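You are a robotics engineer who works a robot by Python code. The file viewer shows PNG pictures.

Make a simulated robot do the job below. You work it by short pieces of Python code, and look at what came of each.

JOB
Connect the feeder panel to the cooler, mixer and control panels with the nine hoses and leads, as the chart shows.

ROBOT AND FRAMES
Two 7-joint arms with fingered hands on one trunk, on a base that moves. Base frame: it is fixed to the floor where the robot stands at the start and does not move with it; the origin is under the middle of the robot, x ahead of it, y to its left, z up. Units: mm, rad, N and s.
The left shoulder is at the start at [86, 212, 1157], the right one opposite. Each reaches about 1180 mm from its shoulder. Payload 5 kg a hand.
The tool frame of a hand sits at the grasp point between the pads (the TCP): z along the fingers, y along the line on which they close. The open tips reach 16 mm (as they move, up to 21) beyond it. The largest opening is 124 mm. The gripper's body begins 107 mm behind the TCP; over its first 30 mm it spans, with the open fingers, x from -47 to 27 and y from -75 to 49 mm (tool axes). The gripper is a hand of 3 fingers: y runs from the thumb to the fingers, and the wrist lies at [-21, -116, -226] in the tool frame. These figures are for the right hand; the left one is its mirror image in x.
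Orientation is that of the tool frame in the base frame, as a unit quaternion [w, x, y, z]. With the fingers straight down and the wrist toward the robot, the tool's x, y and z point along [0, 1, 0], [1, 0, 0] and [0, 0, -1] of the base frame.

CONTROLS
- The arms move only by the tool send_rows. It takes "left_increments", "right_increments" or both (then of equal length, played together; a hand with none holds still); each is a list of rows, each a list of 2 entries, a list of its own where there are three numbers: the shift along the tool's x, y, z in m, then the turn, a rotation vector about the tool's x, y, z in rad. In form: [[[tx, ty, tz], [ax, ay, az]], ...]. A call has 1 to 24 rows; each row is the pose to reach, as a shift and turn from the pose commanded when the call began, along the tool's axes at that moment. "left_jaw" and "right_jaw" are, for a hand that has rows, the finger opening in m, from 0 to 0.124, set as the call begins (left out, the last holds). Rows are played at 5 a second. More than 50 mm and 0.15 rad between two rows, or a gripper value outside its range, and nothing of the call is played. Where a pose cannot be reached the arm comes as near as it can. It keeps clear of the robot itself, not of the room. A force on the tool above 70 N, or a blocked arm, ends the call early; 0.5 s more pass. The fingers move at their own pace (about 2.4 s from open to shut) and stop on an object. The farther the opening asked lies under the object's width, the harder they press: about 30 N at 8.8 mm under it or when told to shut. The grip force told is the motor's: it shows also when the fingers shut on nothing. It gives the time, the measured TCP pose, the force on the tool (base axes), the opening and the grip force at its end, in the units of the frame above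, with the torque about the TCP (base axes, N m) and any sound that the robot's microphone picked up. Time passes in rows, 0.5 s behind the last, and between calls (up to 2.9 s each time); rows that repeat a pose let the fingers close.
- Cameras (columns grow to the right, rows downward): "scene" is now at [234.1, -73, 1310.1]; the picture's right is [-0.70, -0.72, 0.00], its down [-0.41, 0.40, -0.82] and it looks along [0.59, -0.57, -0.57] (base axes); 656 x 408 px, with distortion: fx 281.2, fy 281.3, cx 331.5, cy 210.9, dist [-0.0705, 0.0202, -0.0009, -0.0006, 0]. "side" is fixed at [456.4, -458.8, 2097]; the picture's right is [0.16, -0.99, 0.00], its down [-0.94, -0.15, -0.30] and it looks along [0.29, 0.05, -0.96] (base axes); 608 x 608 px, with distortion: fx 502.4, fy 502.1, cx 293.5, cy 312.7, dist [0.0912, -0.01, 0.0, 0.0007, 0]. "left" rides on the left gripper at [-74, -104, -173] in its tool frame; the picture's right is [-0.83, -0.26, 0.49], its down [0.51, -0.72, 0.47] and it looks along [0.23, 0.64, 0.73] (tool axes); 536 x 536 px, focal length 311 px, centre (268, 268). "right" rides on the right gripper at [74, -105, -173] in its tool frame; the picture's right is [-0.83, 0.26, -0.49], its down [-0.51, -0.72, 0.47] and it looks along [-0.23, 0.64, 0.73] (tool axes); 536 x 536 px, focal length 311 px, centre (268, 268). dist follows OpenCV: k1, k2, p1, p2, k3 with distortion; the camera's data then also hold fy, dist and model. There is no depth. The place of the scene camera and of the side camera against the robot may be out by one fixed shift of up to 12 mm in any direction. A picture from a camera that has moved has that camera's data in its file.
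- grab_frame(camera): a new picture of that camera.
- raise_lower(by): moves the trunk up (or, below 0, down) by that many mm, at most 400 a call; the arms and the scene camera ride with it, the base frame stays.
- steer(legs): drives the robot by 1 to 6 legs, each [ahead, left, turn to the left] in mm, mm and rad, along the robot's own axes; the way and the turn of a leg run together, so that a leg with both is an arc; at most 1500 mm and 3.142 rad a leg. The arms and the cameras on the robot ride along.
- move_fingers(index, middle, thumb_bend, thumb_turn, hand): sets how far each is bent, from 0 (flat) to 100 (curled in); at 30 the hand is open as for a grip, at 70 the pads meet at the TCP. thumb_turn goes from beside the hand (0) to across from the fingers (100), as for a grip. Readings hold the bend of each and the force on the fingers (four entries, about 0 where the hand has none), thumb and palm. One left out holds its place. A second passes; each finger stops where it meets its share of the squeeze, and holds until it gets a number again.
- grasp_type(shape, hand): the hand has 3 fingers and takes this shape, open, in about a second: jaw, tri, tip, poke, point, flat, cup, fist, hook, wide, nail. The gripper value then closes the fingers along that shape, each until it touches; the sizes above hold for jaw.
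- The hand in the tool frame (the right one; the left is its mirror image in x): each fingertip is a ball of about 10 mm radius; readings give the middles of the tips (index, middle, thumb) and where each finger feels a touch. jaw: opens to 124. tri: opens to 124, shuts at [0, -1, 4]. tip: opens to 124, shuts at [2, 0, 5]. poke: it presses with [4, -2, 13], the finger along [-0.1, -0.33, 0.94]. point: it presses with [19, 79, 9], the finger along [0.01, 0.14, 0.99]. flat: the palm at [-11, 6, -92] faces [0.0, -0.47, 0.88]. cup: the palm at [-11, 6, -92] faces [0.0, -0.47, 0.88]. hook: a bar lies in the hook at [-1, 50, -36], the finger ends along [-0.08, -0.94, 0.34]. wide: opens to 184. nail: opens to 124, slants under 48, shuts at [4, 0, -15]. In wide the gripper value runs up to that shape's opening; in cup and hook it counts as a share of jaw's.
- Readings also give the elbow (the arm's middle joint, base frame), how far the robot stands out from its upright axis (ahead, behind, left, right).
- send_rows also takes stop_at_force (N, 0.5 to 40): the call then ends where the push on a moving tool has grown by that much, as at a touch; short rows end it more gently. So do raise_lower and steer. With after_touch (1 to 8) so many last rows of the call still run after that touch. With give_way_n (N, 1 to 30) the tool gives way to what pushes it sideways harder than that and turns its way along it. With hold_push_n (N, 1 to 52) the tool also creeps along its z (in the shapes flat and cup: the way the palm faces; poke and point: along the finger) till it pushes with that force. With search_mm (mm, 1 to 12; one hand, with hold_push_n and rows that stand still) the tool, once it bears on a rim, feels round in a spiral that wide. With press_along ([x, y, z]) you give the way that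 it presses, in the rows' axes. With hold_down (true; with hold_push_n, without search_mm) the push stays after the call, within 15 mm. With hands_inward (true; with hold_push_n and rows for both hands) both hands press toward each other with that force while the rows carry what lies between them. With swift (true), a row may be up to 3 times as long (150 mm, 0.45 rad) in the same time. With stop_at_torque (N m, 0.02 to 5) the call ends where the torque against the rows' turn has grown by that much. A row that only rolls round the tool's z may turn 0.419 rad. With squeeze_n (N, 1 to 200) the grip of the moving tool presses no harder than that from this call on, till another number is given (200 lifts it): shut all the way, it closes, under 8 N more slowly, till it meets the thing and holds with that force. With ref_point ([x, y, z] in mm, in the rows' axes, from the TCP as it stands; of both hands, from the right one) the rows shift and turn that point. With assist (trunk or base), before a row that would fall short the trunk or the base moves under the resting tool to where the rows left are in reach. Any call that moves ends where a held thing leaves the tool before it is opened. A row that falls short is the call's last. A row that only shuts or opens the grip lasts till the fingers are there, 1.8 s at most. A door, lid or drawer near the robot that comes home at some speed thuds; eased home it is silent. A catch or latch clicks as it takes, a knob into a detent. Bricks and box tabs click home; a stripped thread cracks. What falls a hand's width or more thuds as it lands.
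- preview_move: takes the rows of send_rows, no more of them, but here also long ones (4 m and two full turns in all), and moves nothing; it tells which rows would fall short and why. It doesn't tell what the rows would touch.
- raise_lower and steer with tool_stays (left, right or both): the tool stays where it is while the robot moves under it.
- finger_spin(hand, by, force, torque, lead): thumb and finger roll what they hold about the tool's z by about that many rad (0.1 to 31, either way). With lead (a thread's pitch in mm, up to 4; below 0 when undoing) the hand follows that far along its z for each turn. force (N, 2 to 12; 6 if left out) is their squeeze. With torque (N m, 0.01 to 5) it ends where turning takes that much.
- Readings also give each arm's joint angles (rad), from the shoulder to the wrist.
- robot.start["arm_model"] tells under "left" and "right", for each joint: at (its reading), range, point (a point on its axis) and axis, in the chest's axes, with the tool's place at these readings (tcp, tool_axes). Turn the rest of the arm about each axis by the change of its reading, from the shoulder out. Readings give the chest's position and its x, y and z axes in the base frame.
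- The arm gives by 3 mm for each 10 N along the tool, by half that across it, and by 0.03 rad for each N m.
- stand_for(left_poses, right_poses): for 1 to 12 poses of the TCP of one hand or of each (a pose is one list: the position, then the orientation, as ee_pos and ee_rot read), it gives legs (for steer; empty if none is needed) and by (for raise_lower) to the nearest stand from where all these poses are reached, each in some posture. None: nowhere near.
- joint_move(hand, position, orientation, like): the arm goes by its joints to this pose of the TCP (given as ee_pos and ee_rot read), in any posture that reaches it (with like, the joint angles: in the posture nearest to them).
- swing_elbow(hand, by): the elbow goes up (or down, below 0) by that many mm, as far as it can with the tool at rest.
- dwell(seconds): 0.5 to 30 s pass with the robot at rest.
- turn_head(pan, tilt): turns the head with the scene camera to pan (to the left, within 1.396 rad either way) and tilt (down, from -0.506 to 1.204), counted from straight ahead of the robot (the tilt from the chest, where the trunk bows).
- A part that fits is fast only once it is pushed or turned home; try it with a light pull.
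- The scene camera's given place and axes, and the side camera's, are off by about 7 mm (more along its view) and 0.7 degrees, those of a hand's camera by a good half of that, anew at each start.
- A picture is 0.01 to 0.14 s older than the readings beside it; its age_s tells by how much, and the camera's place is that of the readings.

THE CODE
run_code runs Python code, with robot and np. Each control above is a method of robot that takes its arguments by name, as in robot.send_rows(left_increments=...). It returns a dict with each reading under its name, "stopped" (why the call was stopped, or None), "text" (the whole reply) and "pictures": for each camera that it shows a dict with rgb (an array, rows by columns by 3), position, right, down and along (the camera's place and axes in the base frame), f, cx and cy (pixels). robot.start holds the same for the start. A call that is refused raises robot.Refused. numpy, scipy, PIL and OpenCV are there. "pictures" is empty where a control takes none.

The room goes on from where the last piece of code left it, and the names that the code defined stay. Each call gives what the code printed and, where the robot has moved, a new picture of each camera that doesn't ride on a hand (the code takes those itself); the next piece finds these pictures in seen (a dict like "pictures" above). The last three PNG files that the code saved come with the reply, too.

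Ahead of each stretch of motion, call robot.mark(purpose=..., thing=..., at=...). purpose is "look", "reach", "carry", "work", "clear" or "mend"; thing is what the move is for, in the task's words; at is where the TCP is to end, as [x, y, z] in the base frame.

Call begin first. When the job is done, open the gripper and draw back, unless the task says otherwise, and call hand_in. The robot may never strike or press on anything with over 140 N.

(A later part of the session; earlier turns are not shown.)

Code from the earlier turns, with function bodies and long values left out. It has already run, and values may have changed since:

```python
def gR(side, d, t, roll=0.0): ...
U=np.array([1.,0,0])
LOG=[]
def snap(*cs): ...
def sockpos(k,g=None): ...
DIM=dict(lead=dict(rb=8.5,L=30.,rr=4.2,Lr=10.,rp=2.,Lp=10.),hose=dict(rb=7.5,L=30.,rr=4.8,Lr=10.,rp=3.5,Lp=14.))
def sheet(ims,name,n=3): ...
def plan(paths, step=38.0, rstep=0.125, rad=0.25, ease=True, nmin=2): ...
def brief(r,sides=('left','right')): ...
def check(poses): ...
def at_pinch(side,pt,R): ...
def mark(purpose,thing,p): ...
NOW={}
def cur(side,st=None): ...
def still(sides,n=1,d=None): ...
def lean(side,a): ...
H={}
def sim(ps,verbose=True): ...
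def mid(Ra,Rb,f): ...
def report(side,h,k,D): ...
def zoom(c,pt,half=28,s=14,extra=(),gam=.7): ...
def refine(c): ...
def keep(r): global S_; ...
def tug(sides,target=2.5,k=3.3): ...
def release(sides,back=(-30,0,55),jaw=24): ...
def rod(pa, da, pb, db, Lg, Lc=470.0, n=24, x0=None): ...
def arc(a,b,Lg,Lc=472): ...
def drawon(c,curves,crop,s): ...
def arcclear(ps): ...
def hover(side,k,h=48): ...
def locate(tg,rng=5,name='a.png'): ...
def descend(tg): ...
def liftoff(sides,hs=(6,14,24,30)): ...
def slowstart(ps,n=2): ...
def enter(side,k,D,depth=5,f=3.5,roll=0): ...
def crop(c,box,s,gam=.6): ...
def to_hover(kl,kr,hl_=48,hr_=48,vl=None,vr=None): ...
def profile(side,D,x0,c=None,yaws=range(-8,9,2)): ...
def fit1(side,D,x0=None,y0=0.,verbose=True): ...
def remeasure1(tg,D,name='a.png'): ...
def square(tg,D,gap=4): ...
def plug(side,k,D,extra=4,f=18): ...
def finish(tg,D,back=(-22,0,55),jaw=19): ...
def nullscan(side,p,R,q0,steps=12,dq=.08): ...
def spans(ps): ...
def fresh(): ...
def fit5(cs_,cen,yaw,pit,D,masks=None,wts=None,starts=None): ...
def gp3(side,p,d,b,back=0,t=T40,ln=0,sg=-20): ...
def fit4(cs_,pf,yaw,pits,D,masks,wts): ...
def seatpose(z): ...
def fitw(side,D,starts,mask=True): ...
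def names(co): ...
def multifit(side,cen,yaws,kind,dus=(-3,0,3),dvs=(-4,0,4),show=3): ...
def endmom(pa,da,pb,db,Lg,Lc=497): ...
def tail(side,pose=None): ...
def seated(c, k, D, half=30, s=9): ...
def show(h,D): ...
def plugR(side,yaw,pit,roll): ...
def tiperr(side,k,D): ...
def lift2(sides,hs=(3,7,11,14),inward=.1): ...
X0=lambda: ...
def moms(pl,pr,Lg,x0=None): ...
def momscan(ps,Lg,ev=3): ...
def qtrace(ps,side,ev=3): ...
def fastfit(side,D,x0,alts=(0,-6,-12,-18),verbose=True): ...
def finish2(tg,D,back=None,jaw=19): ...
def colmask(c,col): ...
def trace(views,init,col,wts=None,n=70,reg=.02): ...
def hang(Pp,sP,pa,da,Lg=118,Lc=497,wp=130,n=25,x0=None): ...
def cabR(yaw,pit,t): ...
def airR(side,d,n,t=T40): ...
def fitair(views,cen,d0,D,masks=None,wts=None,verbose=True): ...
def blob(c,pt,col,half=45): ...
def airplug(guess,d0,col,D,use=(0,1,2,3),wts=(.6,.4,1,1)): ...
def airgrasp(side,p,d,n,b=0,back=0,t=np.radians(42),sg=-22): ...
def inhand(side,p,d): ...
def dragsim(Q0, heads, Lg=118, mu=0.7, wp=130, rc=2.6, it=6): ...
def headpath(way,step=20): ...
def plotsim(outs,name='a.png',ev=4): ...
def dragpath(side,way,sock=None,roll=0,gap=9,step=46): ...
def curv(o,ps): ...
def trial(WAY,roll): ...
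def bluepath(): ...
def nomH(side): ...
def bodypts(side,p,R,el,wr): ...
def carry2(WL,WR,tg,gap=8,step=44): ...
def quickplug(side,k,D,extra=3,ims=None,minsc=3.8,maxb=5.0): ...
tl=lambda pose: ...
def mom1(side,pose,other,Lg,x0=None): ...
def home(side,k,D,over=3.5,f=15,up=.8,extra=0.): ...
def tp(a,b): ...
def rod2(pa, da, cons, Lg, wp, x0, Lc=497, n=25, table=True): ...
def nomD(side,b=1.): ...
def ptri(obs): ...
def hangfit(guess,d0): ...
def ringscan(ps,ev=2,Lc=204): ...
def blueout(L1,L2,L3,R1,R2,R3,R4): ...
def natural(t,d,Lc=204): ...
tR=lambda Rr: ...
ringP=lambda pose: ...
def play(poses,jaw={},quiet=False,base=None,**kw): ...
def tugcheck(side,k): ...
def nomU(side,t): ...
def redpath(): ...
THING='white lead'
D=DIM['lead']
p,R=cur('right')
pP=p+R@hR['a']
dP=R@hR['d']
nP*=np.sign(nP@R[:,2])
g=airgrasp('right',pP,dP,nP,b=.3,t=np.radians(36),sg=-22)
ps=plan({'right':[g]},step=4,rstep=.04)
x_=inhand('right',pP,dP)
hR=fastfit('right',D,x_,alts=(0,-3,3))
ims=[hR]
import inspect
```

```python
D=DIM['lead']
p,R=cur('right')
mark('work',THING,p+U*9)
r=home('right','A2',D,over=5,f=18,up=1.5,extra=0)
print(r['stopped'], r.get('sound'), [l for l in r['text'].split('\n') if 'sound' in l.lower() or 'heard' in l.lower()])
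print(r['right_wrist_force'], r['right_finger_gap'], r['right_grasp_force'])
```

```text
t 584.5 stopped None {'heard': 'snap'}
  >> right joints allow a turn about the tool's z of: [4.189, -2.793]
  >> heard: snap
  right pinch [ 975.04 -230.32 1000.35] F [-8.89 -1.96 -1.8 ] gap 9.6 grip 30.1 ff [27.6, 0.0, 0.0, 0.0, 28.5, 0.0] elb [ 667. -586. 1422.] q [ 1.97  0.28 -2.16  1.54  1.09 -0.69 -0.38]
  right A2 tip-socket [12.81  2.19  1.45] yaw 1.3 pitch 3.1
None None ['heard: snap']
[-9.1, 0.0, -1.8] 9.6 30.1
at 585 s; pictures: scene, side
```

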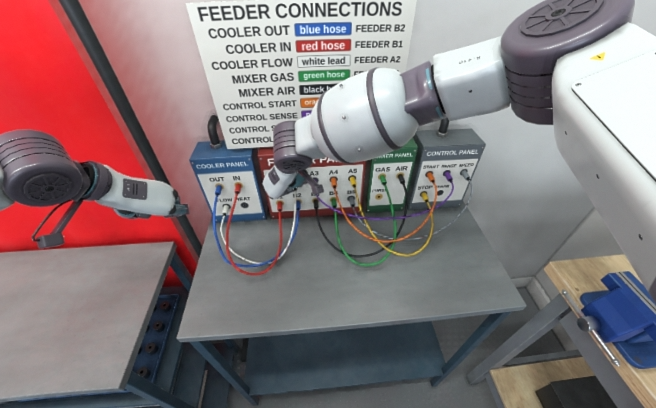

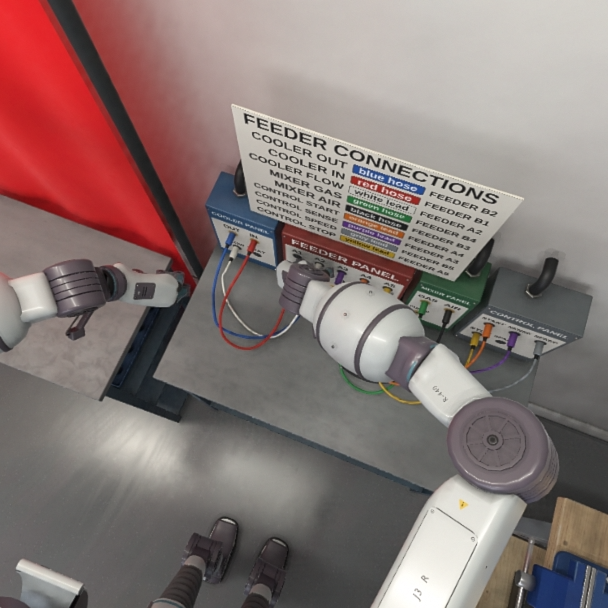

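```python
r=tugcheck('right','A2')
report('right',H['right'],'A2',D)
```

```text
t 585.4 stopped None {}
  >> right joints allow a turn about the tool's z of: [4.189, -2.967]
  right pinch [ 974.09 -231.46 1000.29] F [ 2.27  0.4  -0.6 ] gap 8.6 grip 29.5 ff [25.1, 0.0, 0.1, 0.1, 26.3, 0.0] elb [ 666. -587. 1423.] q [ 1.98  0.28 -2.17  1.55  1.09 -0.69 -0.36]
  right A2 tip-socket [12.31  1.48  0.66] yaw 1.8 pitch 1.9
  right A2 tip-socket [12.31  1.48  0.66] yaw 1.8 pitch 1.9
at 585 s; pictures: scene, side
```

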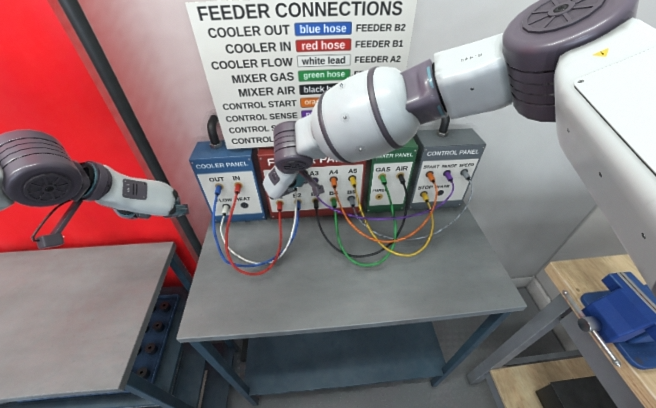

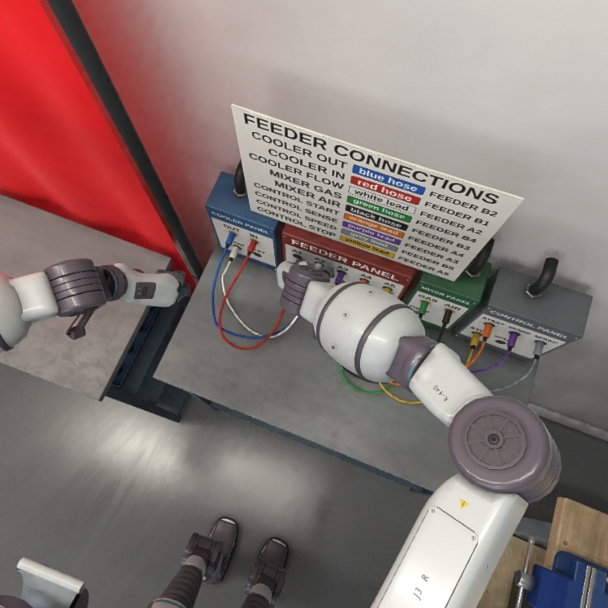

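```python
p,R=cur('right'); up=np.cross(U,R[:,1]); up*=np.sign(up[2]); print(up)
goal=at_pinch('right',np.array([810.,-310,1095]),R)
print(goal)
w={'right':[(p+U*2,R)]}
mark('clear',THING,goal[0])
r=play(w,jaw=dict(right=19),quiet=True); print(r['right_finger_gap'], r['right_wrist_force'], r['stopped'])
if r['right_finger_gap']<16:
    r=keep(robot.send_rows(**still(('right',),1))); print(r['right_finger_gap'])
p,R=cur('right')
ps=plan({'right':[(p-U*26+up*55,R),goal]},step=26)
print(len(ps['right']))
print(check(ps))
```

```text
[-0.    0.5   0.86]
(array([ 823.68, -314.56, 1087.1 ]), array([[-0.73, -0.  ,  0.68],
       [-0.34,  0.86, -0.37],
       [-0.59, -0.5 , -0.63]]))
10.9 [-2.2, -0.7, 0.2] None
19.0
11
every row is in reach
right fingertips at the last pose, as now bent (base frame): [[728.0, -460.0, 1084.0], [711.0, -454.0, 1134.0], [723.0, -493.0, 1107.0]]
at 587 s; pictures: scene, side
```

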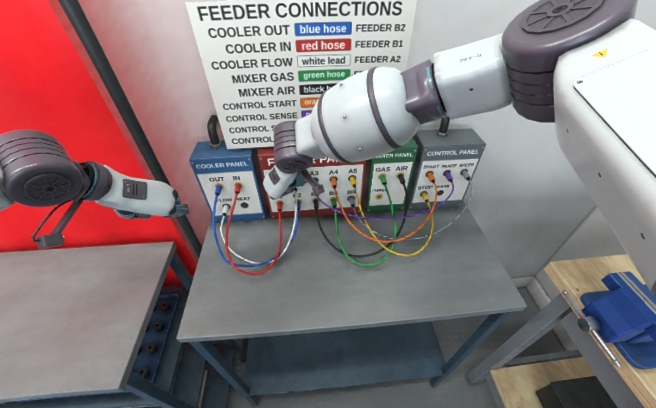

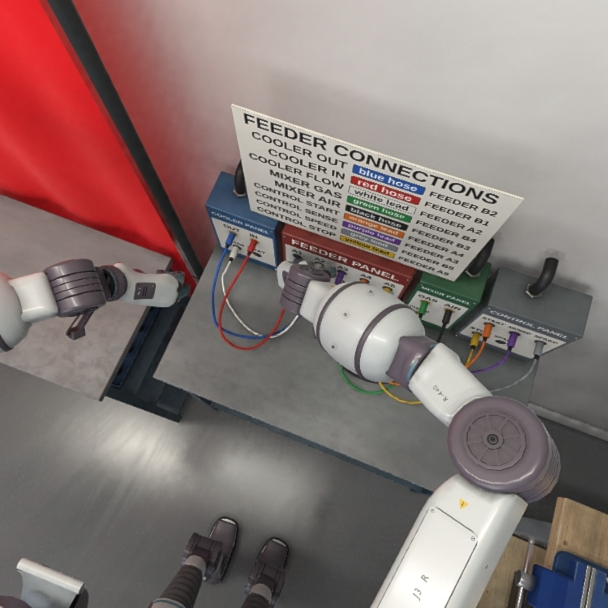

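```python
from PIL import Image
c0=robot.grab_frame(camera='right')['pictures']['right']
Image.fromarray(c0['rgb']).resize((1072,1072),Image.LANCZOS).save('fin_r0.png')
r=play(ps,stop_at_force=None) if False else play(ps)
print(r['stopped'], r['right_wrist_force'])
c1=robot.grab_frame(camera='right')['pictures']['right']
Image.fromarray(c1['rgb']).resize((1072,1072),Image.LANCZOS).save('fin_r1.png')
c2=robot.grab_frame(camera='left')['pictures']['left']
Image.fromarray(c2['rgb']).resize((1072,1072),Image.LANCZOS).save('fin_l1.png')
```

```text
t 589.6 stopped None {}
  >> right joints allow a turn about the tool's z of: [3.84, -3.491]
  right pinch [ 811.95 -309.21 1095.72] F [ 0.    0.92 -1.2 ] gap 19.1 grip 0.1 ff [0.1, 0.1, 0.0, 0.1, 0.0, 0.0] elb [ 604. -712. 1504.] q [ 2.2   0.56 -2.16  2.12  0.97 -0.88 -0.15]
None [0.2, 0.9, -1.2]
at 590 s; pictures: scene, side, fin_r0.png, fin_r1.png, fin_l1.png
```

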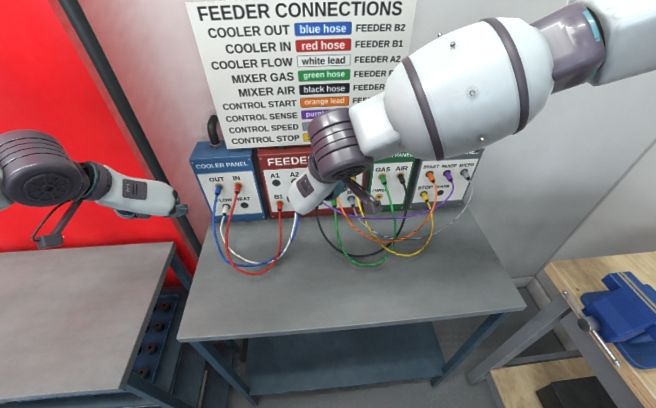

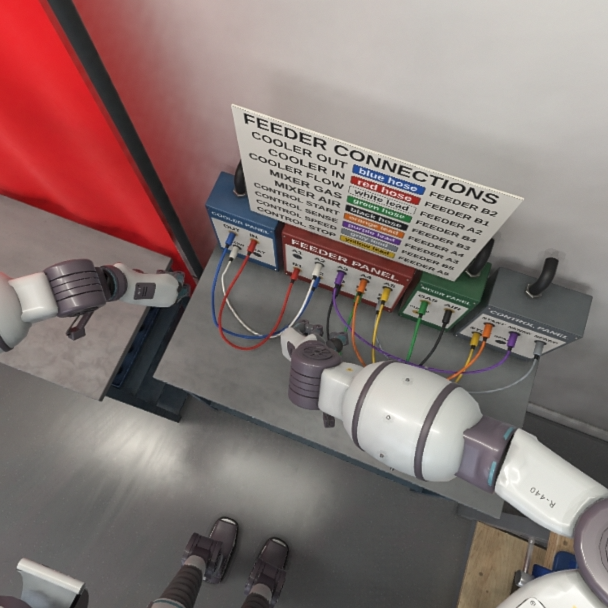

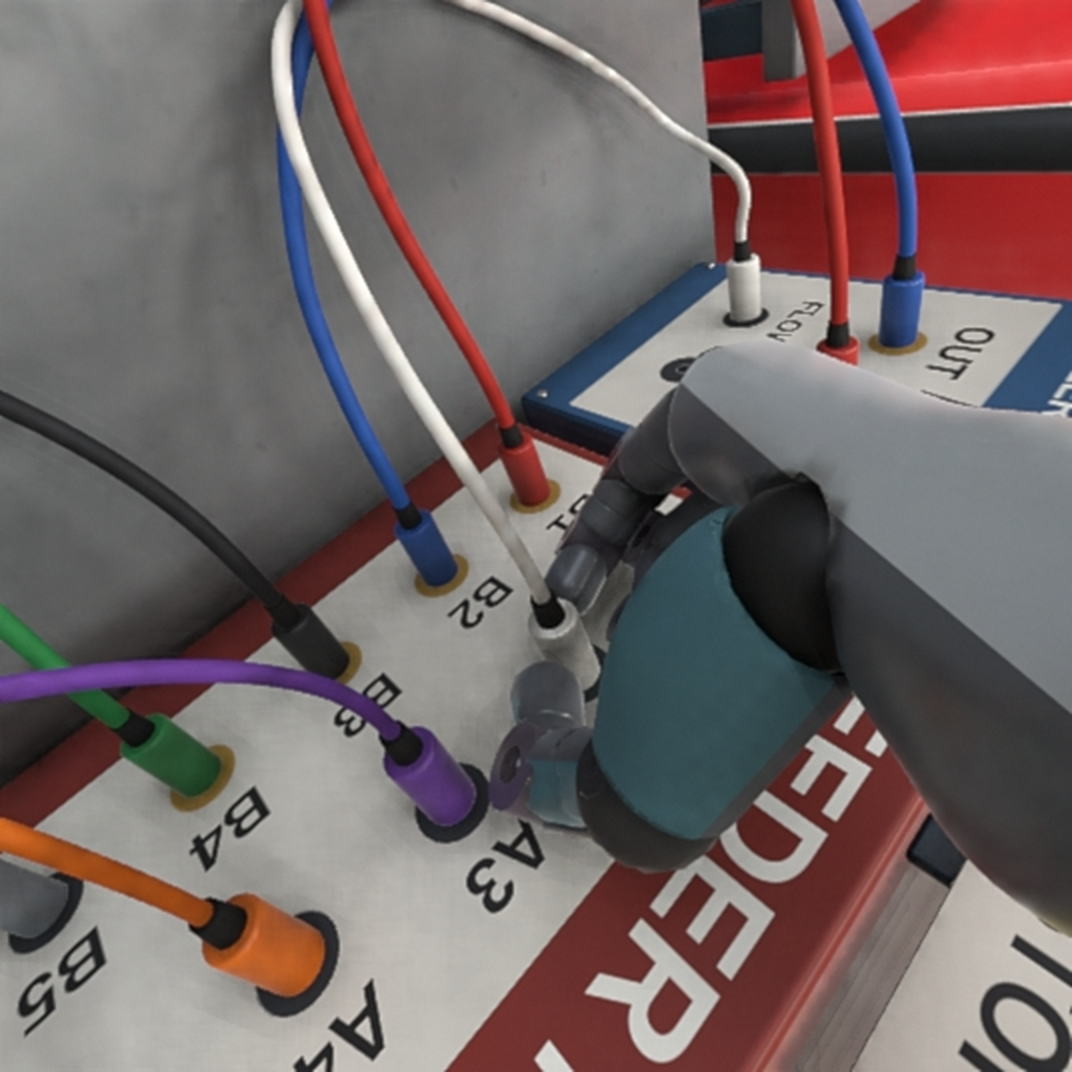

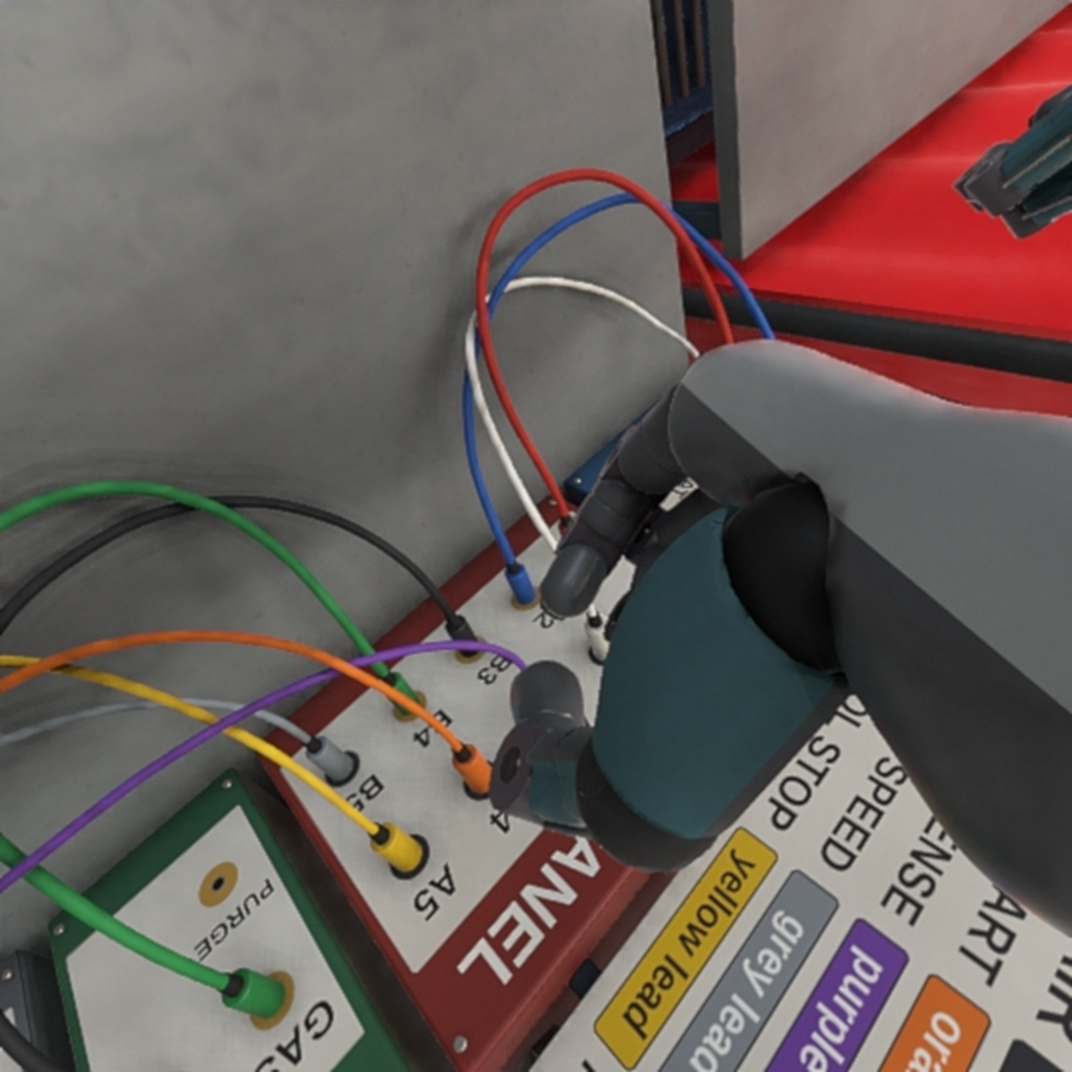

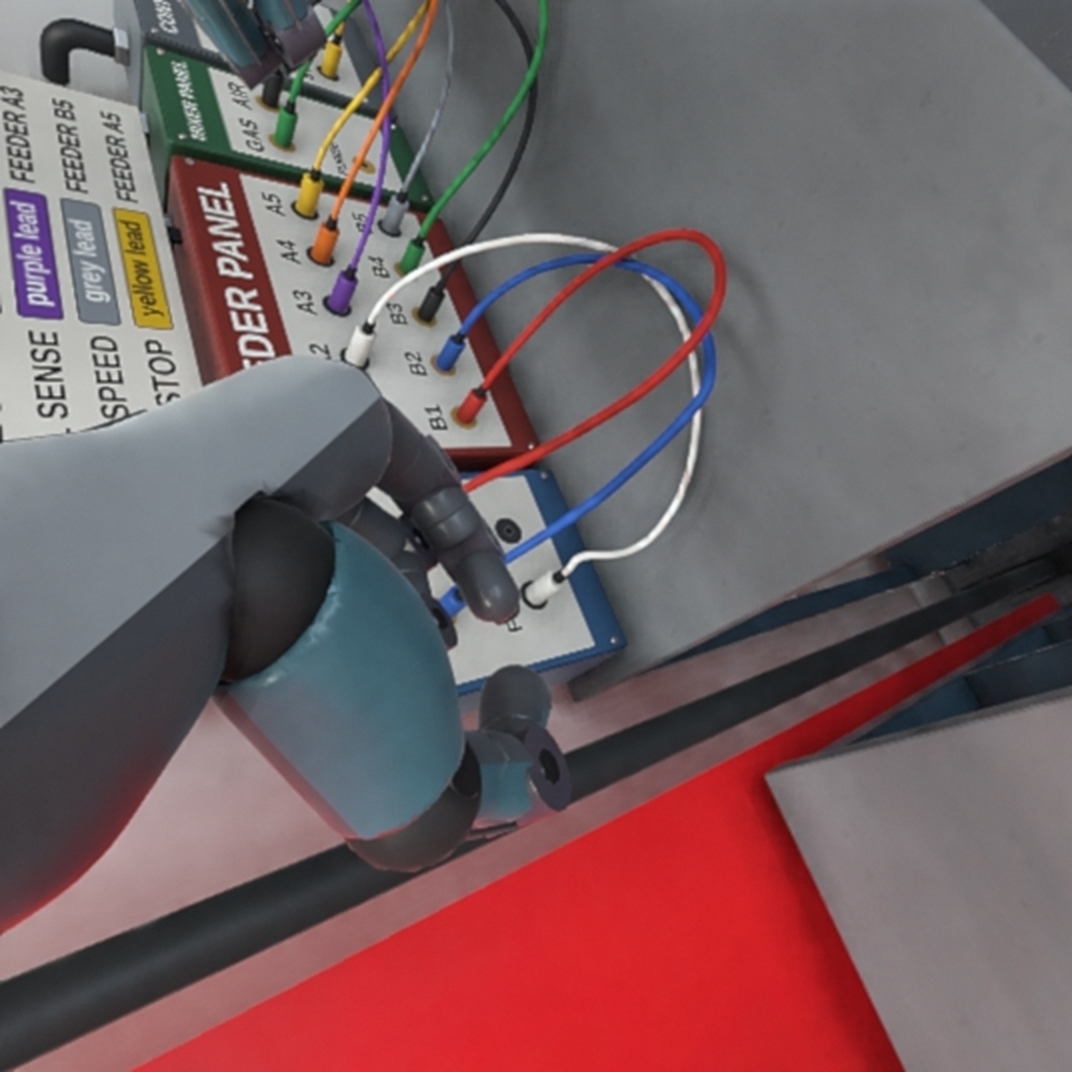

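```python
def avg(cam,n=6):
    ims=[robot.grab_frame(camera=cam)['pictures'][cam]['rgb'].astype(float) for _ in range(n)]
    return np.clip(np.mean(ims,0),0,255).astype(np.uint8)
a=avg('side'); b=avg('scene')
Image.fromarray(a).crop((195,95,600,420)).resize((1620,1300),Image.LANCZOS).save('fin_side.png')
Image.fromarray(b).crop((175,0,500,290)).resize((1462,1305),Image.LANCZOS).save('fin_scene.png')
```

```text
at 590 s; pictures: fin_side.png, fin_scene.png
```

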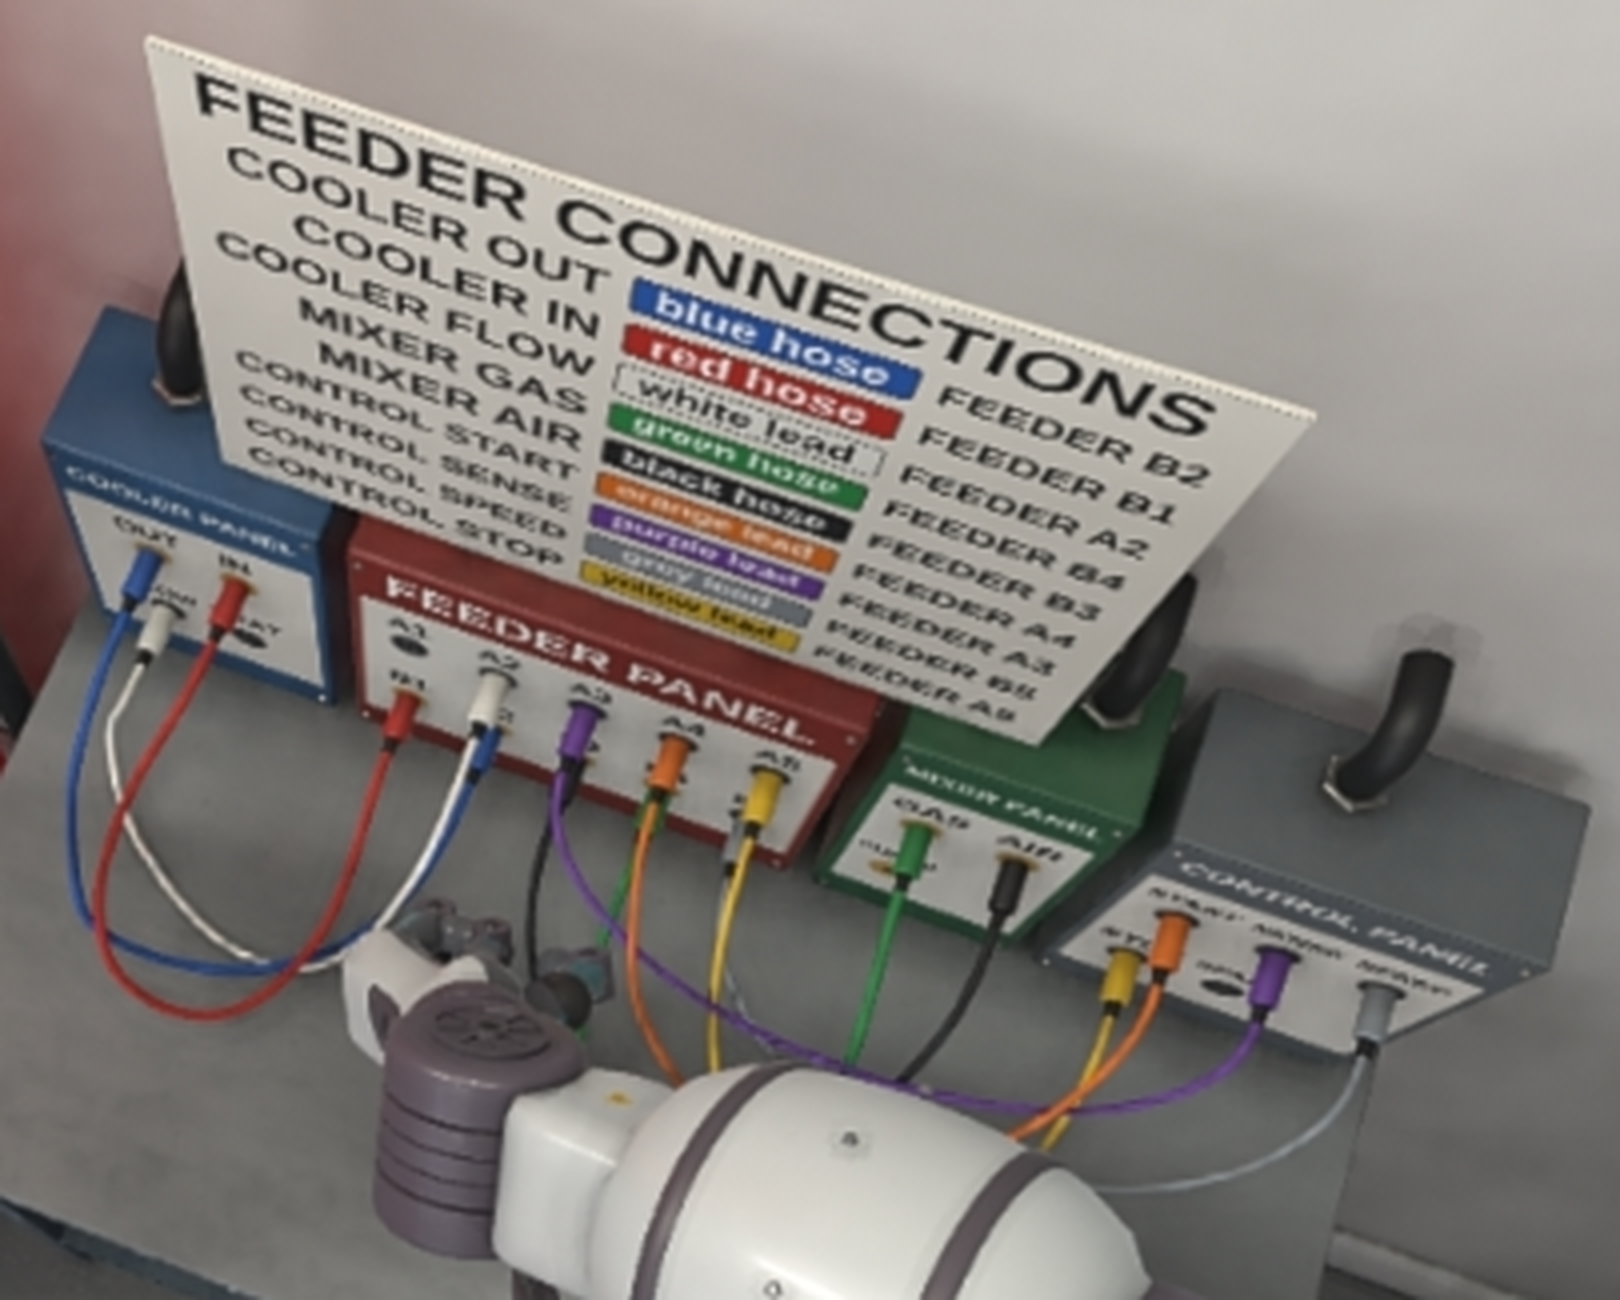

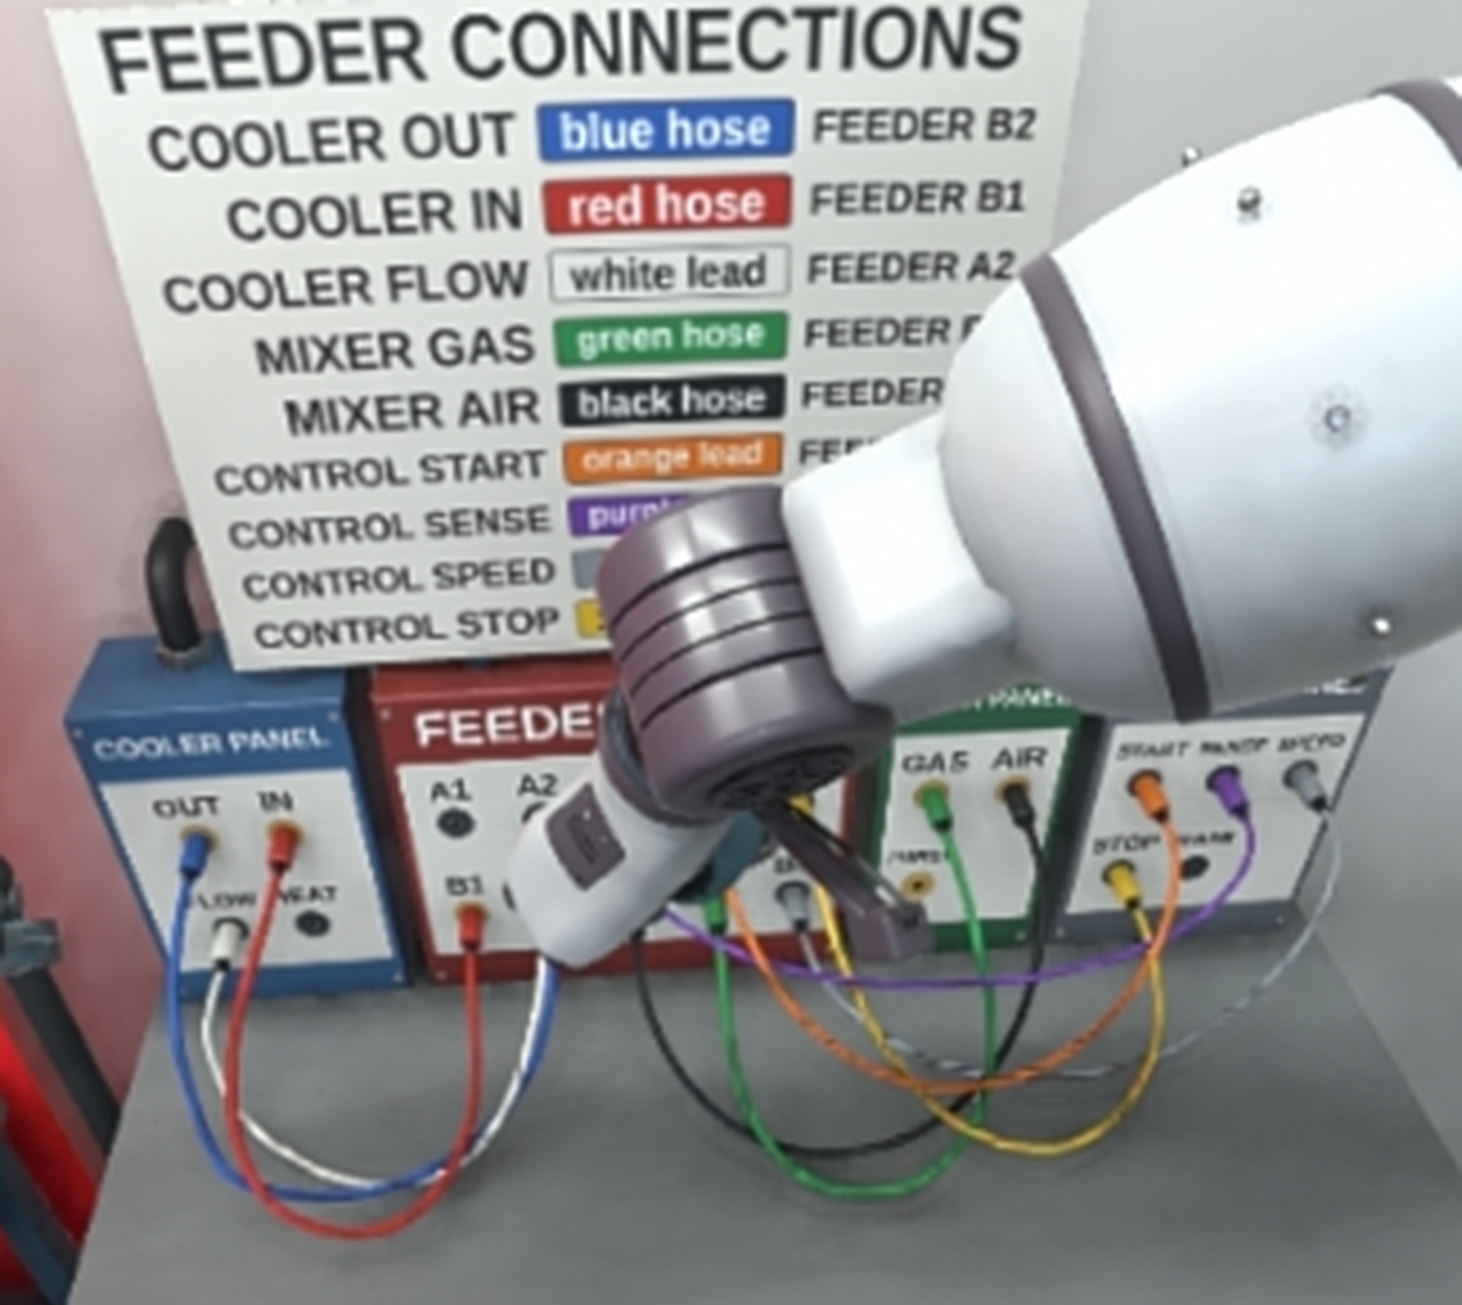

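```python
fresh()
HOSE={'B1','B2','B3','B4','GAS','AIR','OUT','IN'}
ims=[]
for cam,ks in (('left',['A2','A3','A4','A5','B1','B2','B3','B4','B5','GAS','FLOW','STOP']),):
    for k in ks:
        try:
            ims.append(seated(NOW[cam],k,DIM['hose' if k in HOSE else 'lead'],half=22,s=9))
        except Exception as e: print(cam,k,'err',repr(e)[:100])
sheet(ims,'fin_seat.png',4)
```

```text
A2 offset [-0.78 -0.2   0.3 ] [3.1  2.03] -552
A3 offset [-1.04  0.01 -0.06] [1.38 2.72] -559
A4 offset [-0.44  0.   -0.  ] [0.35 1.52] -576
A5 offset [-1.28 -0.08  0.32] [2.15 1.89] -555
B1 offset [-0.37 -0.03  0.01] [0.71 0.82] -593
B2 offset [-1.24 -0.02 -0.02] [0.12 0.08] -590
B3 offset [-0.09 -0.04 -0.04] [-0.82  0.42] -639
B4 offset [-2.47 -0.55  0.77] [-3.7  -0.75] -600
B5 offset [-1.78  0.08 -0.07] [1.44 1.03] -522
GAS offset [-0.68 -0.06  0.16] [-0.05  0.33] -587
FLOW offset [-0.16  0.25 -0.15] [0.82 4.09] -557
STOP offset [-2.41 -0.03  0.09] [-1.06 -0.49] -559
at 590 s; pictures: fin_seat.png
```

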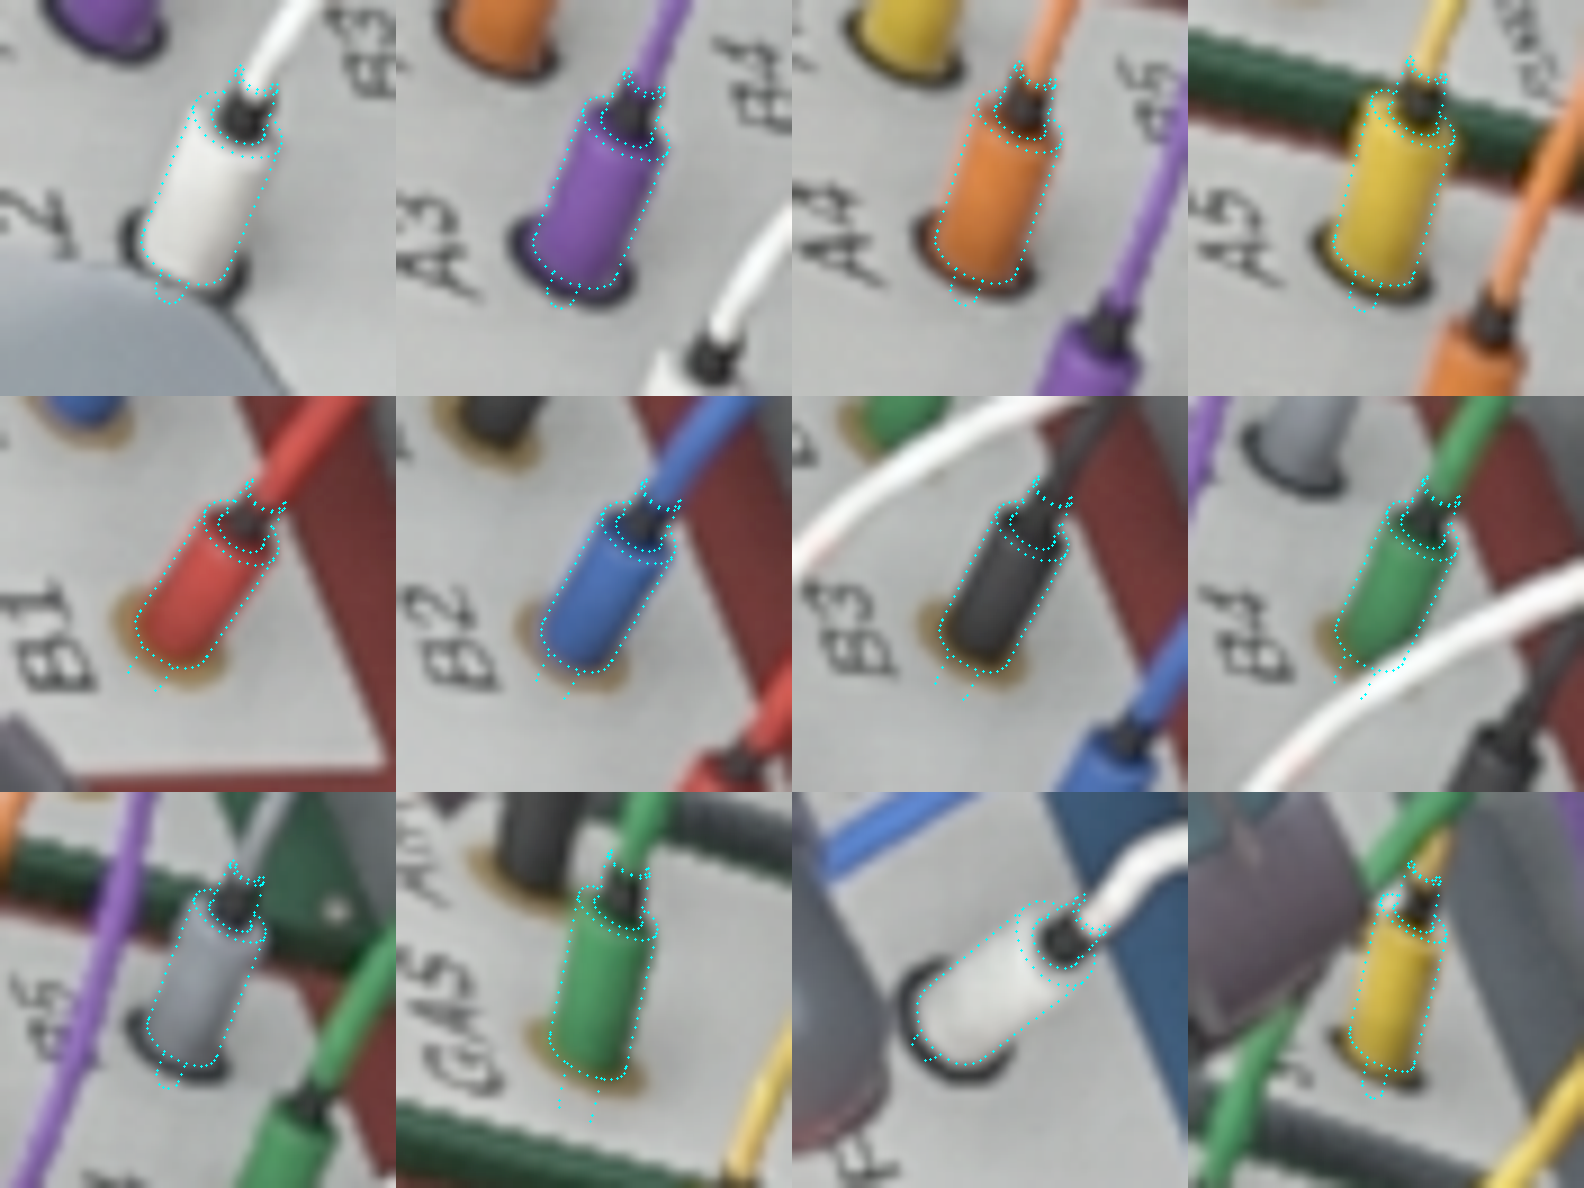

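```python
ims=[]
cc0=dict(c0); cc0['name']='right'; cc0['st']=LOG[-2]
try:
    refine(cc0)
    for k in ['B4','B2','A3','OUT']:
        ims.append(seated(cc0,k,DIM['hose' if k in HOSE else 'lead'],half=40,s=5))
except Exception as e: print('err',repr(e)[:200])
cs=snap('side')['side']; cs['rgb']=a
for k in ['OUT','IN','FLOW','A4','GAS','AIR','START','SENSE','SPEED','STOP','A5','A2']:
    try: ims.append(seated(cs,k,DIM['hose' if k in HOSE else 'lead'],half=18,s=11))
    except Exception as e: print(k,'err',repr(e)[:100])
sheet(ims,'fin_seat2.png',4)
```

```text
B4 offset [-1.1   0.29  0.02] [0.19 0.56] -484
B2 offset [-0.54  0.18  0.1 ] [-0.83  1.08] -513
A3 offset [0.08 0.35 0.48] [0.68 4.8 ] -497
OUT offset [-0.6   0.21  0.54] [-1.5   1.59] -547
OUT offset [-1.45  0.01  0.  ] [ 1.14 -0.53] -596
IN offset [-0.05 -0.22 -0.08] [-0.16  0.24] -610
FLOW offset [-1.84 -0.03 -0.03] [-1.7  2.3] -567
A4 offset [-3.31 -0.05 -0.02] [ 0.44 -2.74] -535
GAS offset [-0.67  0.1   0.01] [ 0.27 -1.05] -588
AIR offset [-0.67  0.17 -0.04] [-0.42 -1.94] -656
START offset [-2.74 -0.23  0.04] [-1.17 -1.67] -561
SENSE offset [-3.43  0.11 -0.08] [-2.23 -2.68] -544
SPEED offset [ 1.33 -0.19  0.1 ] [-0.53  5.43] -487
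STOP offset [ 1.23  0.3  -0.07] [2.76 4.11] -514
A5 offset [-2.76 -0.31 -0.01] [ 0.43 -1.3 ] -529
A2 offset [-2.13  0.42  0.04] [3.02 0.34] -542
at 590 s; pictures: fin_seat2.png
```

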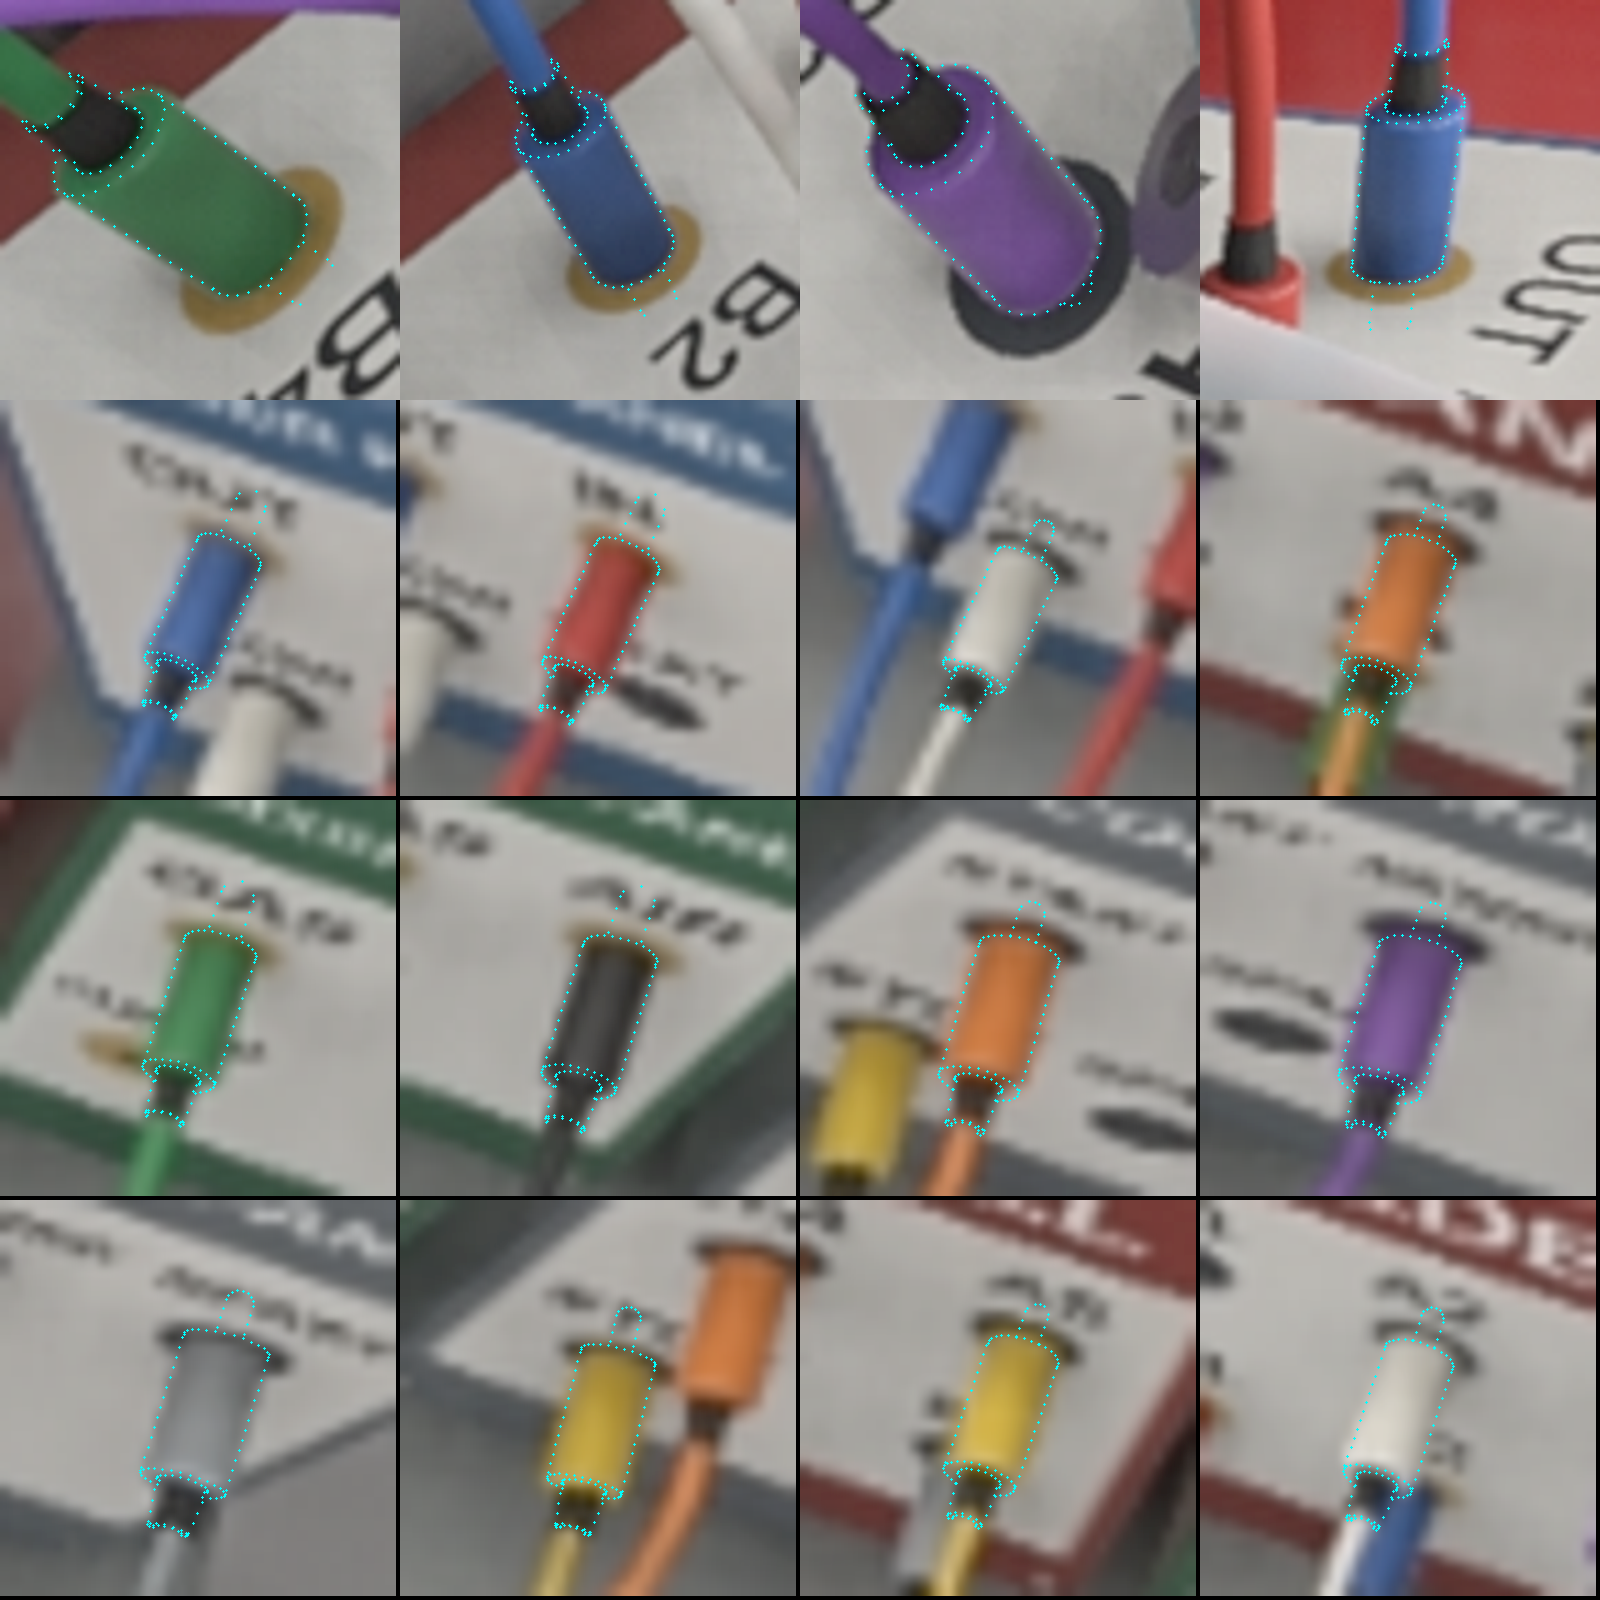

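Request:
hand_in()

```text
Handed in.
```

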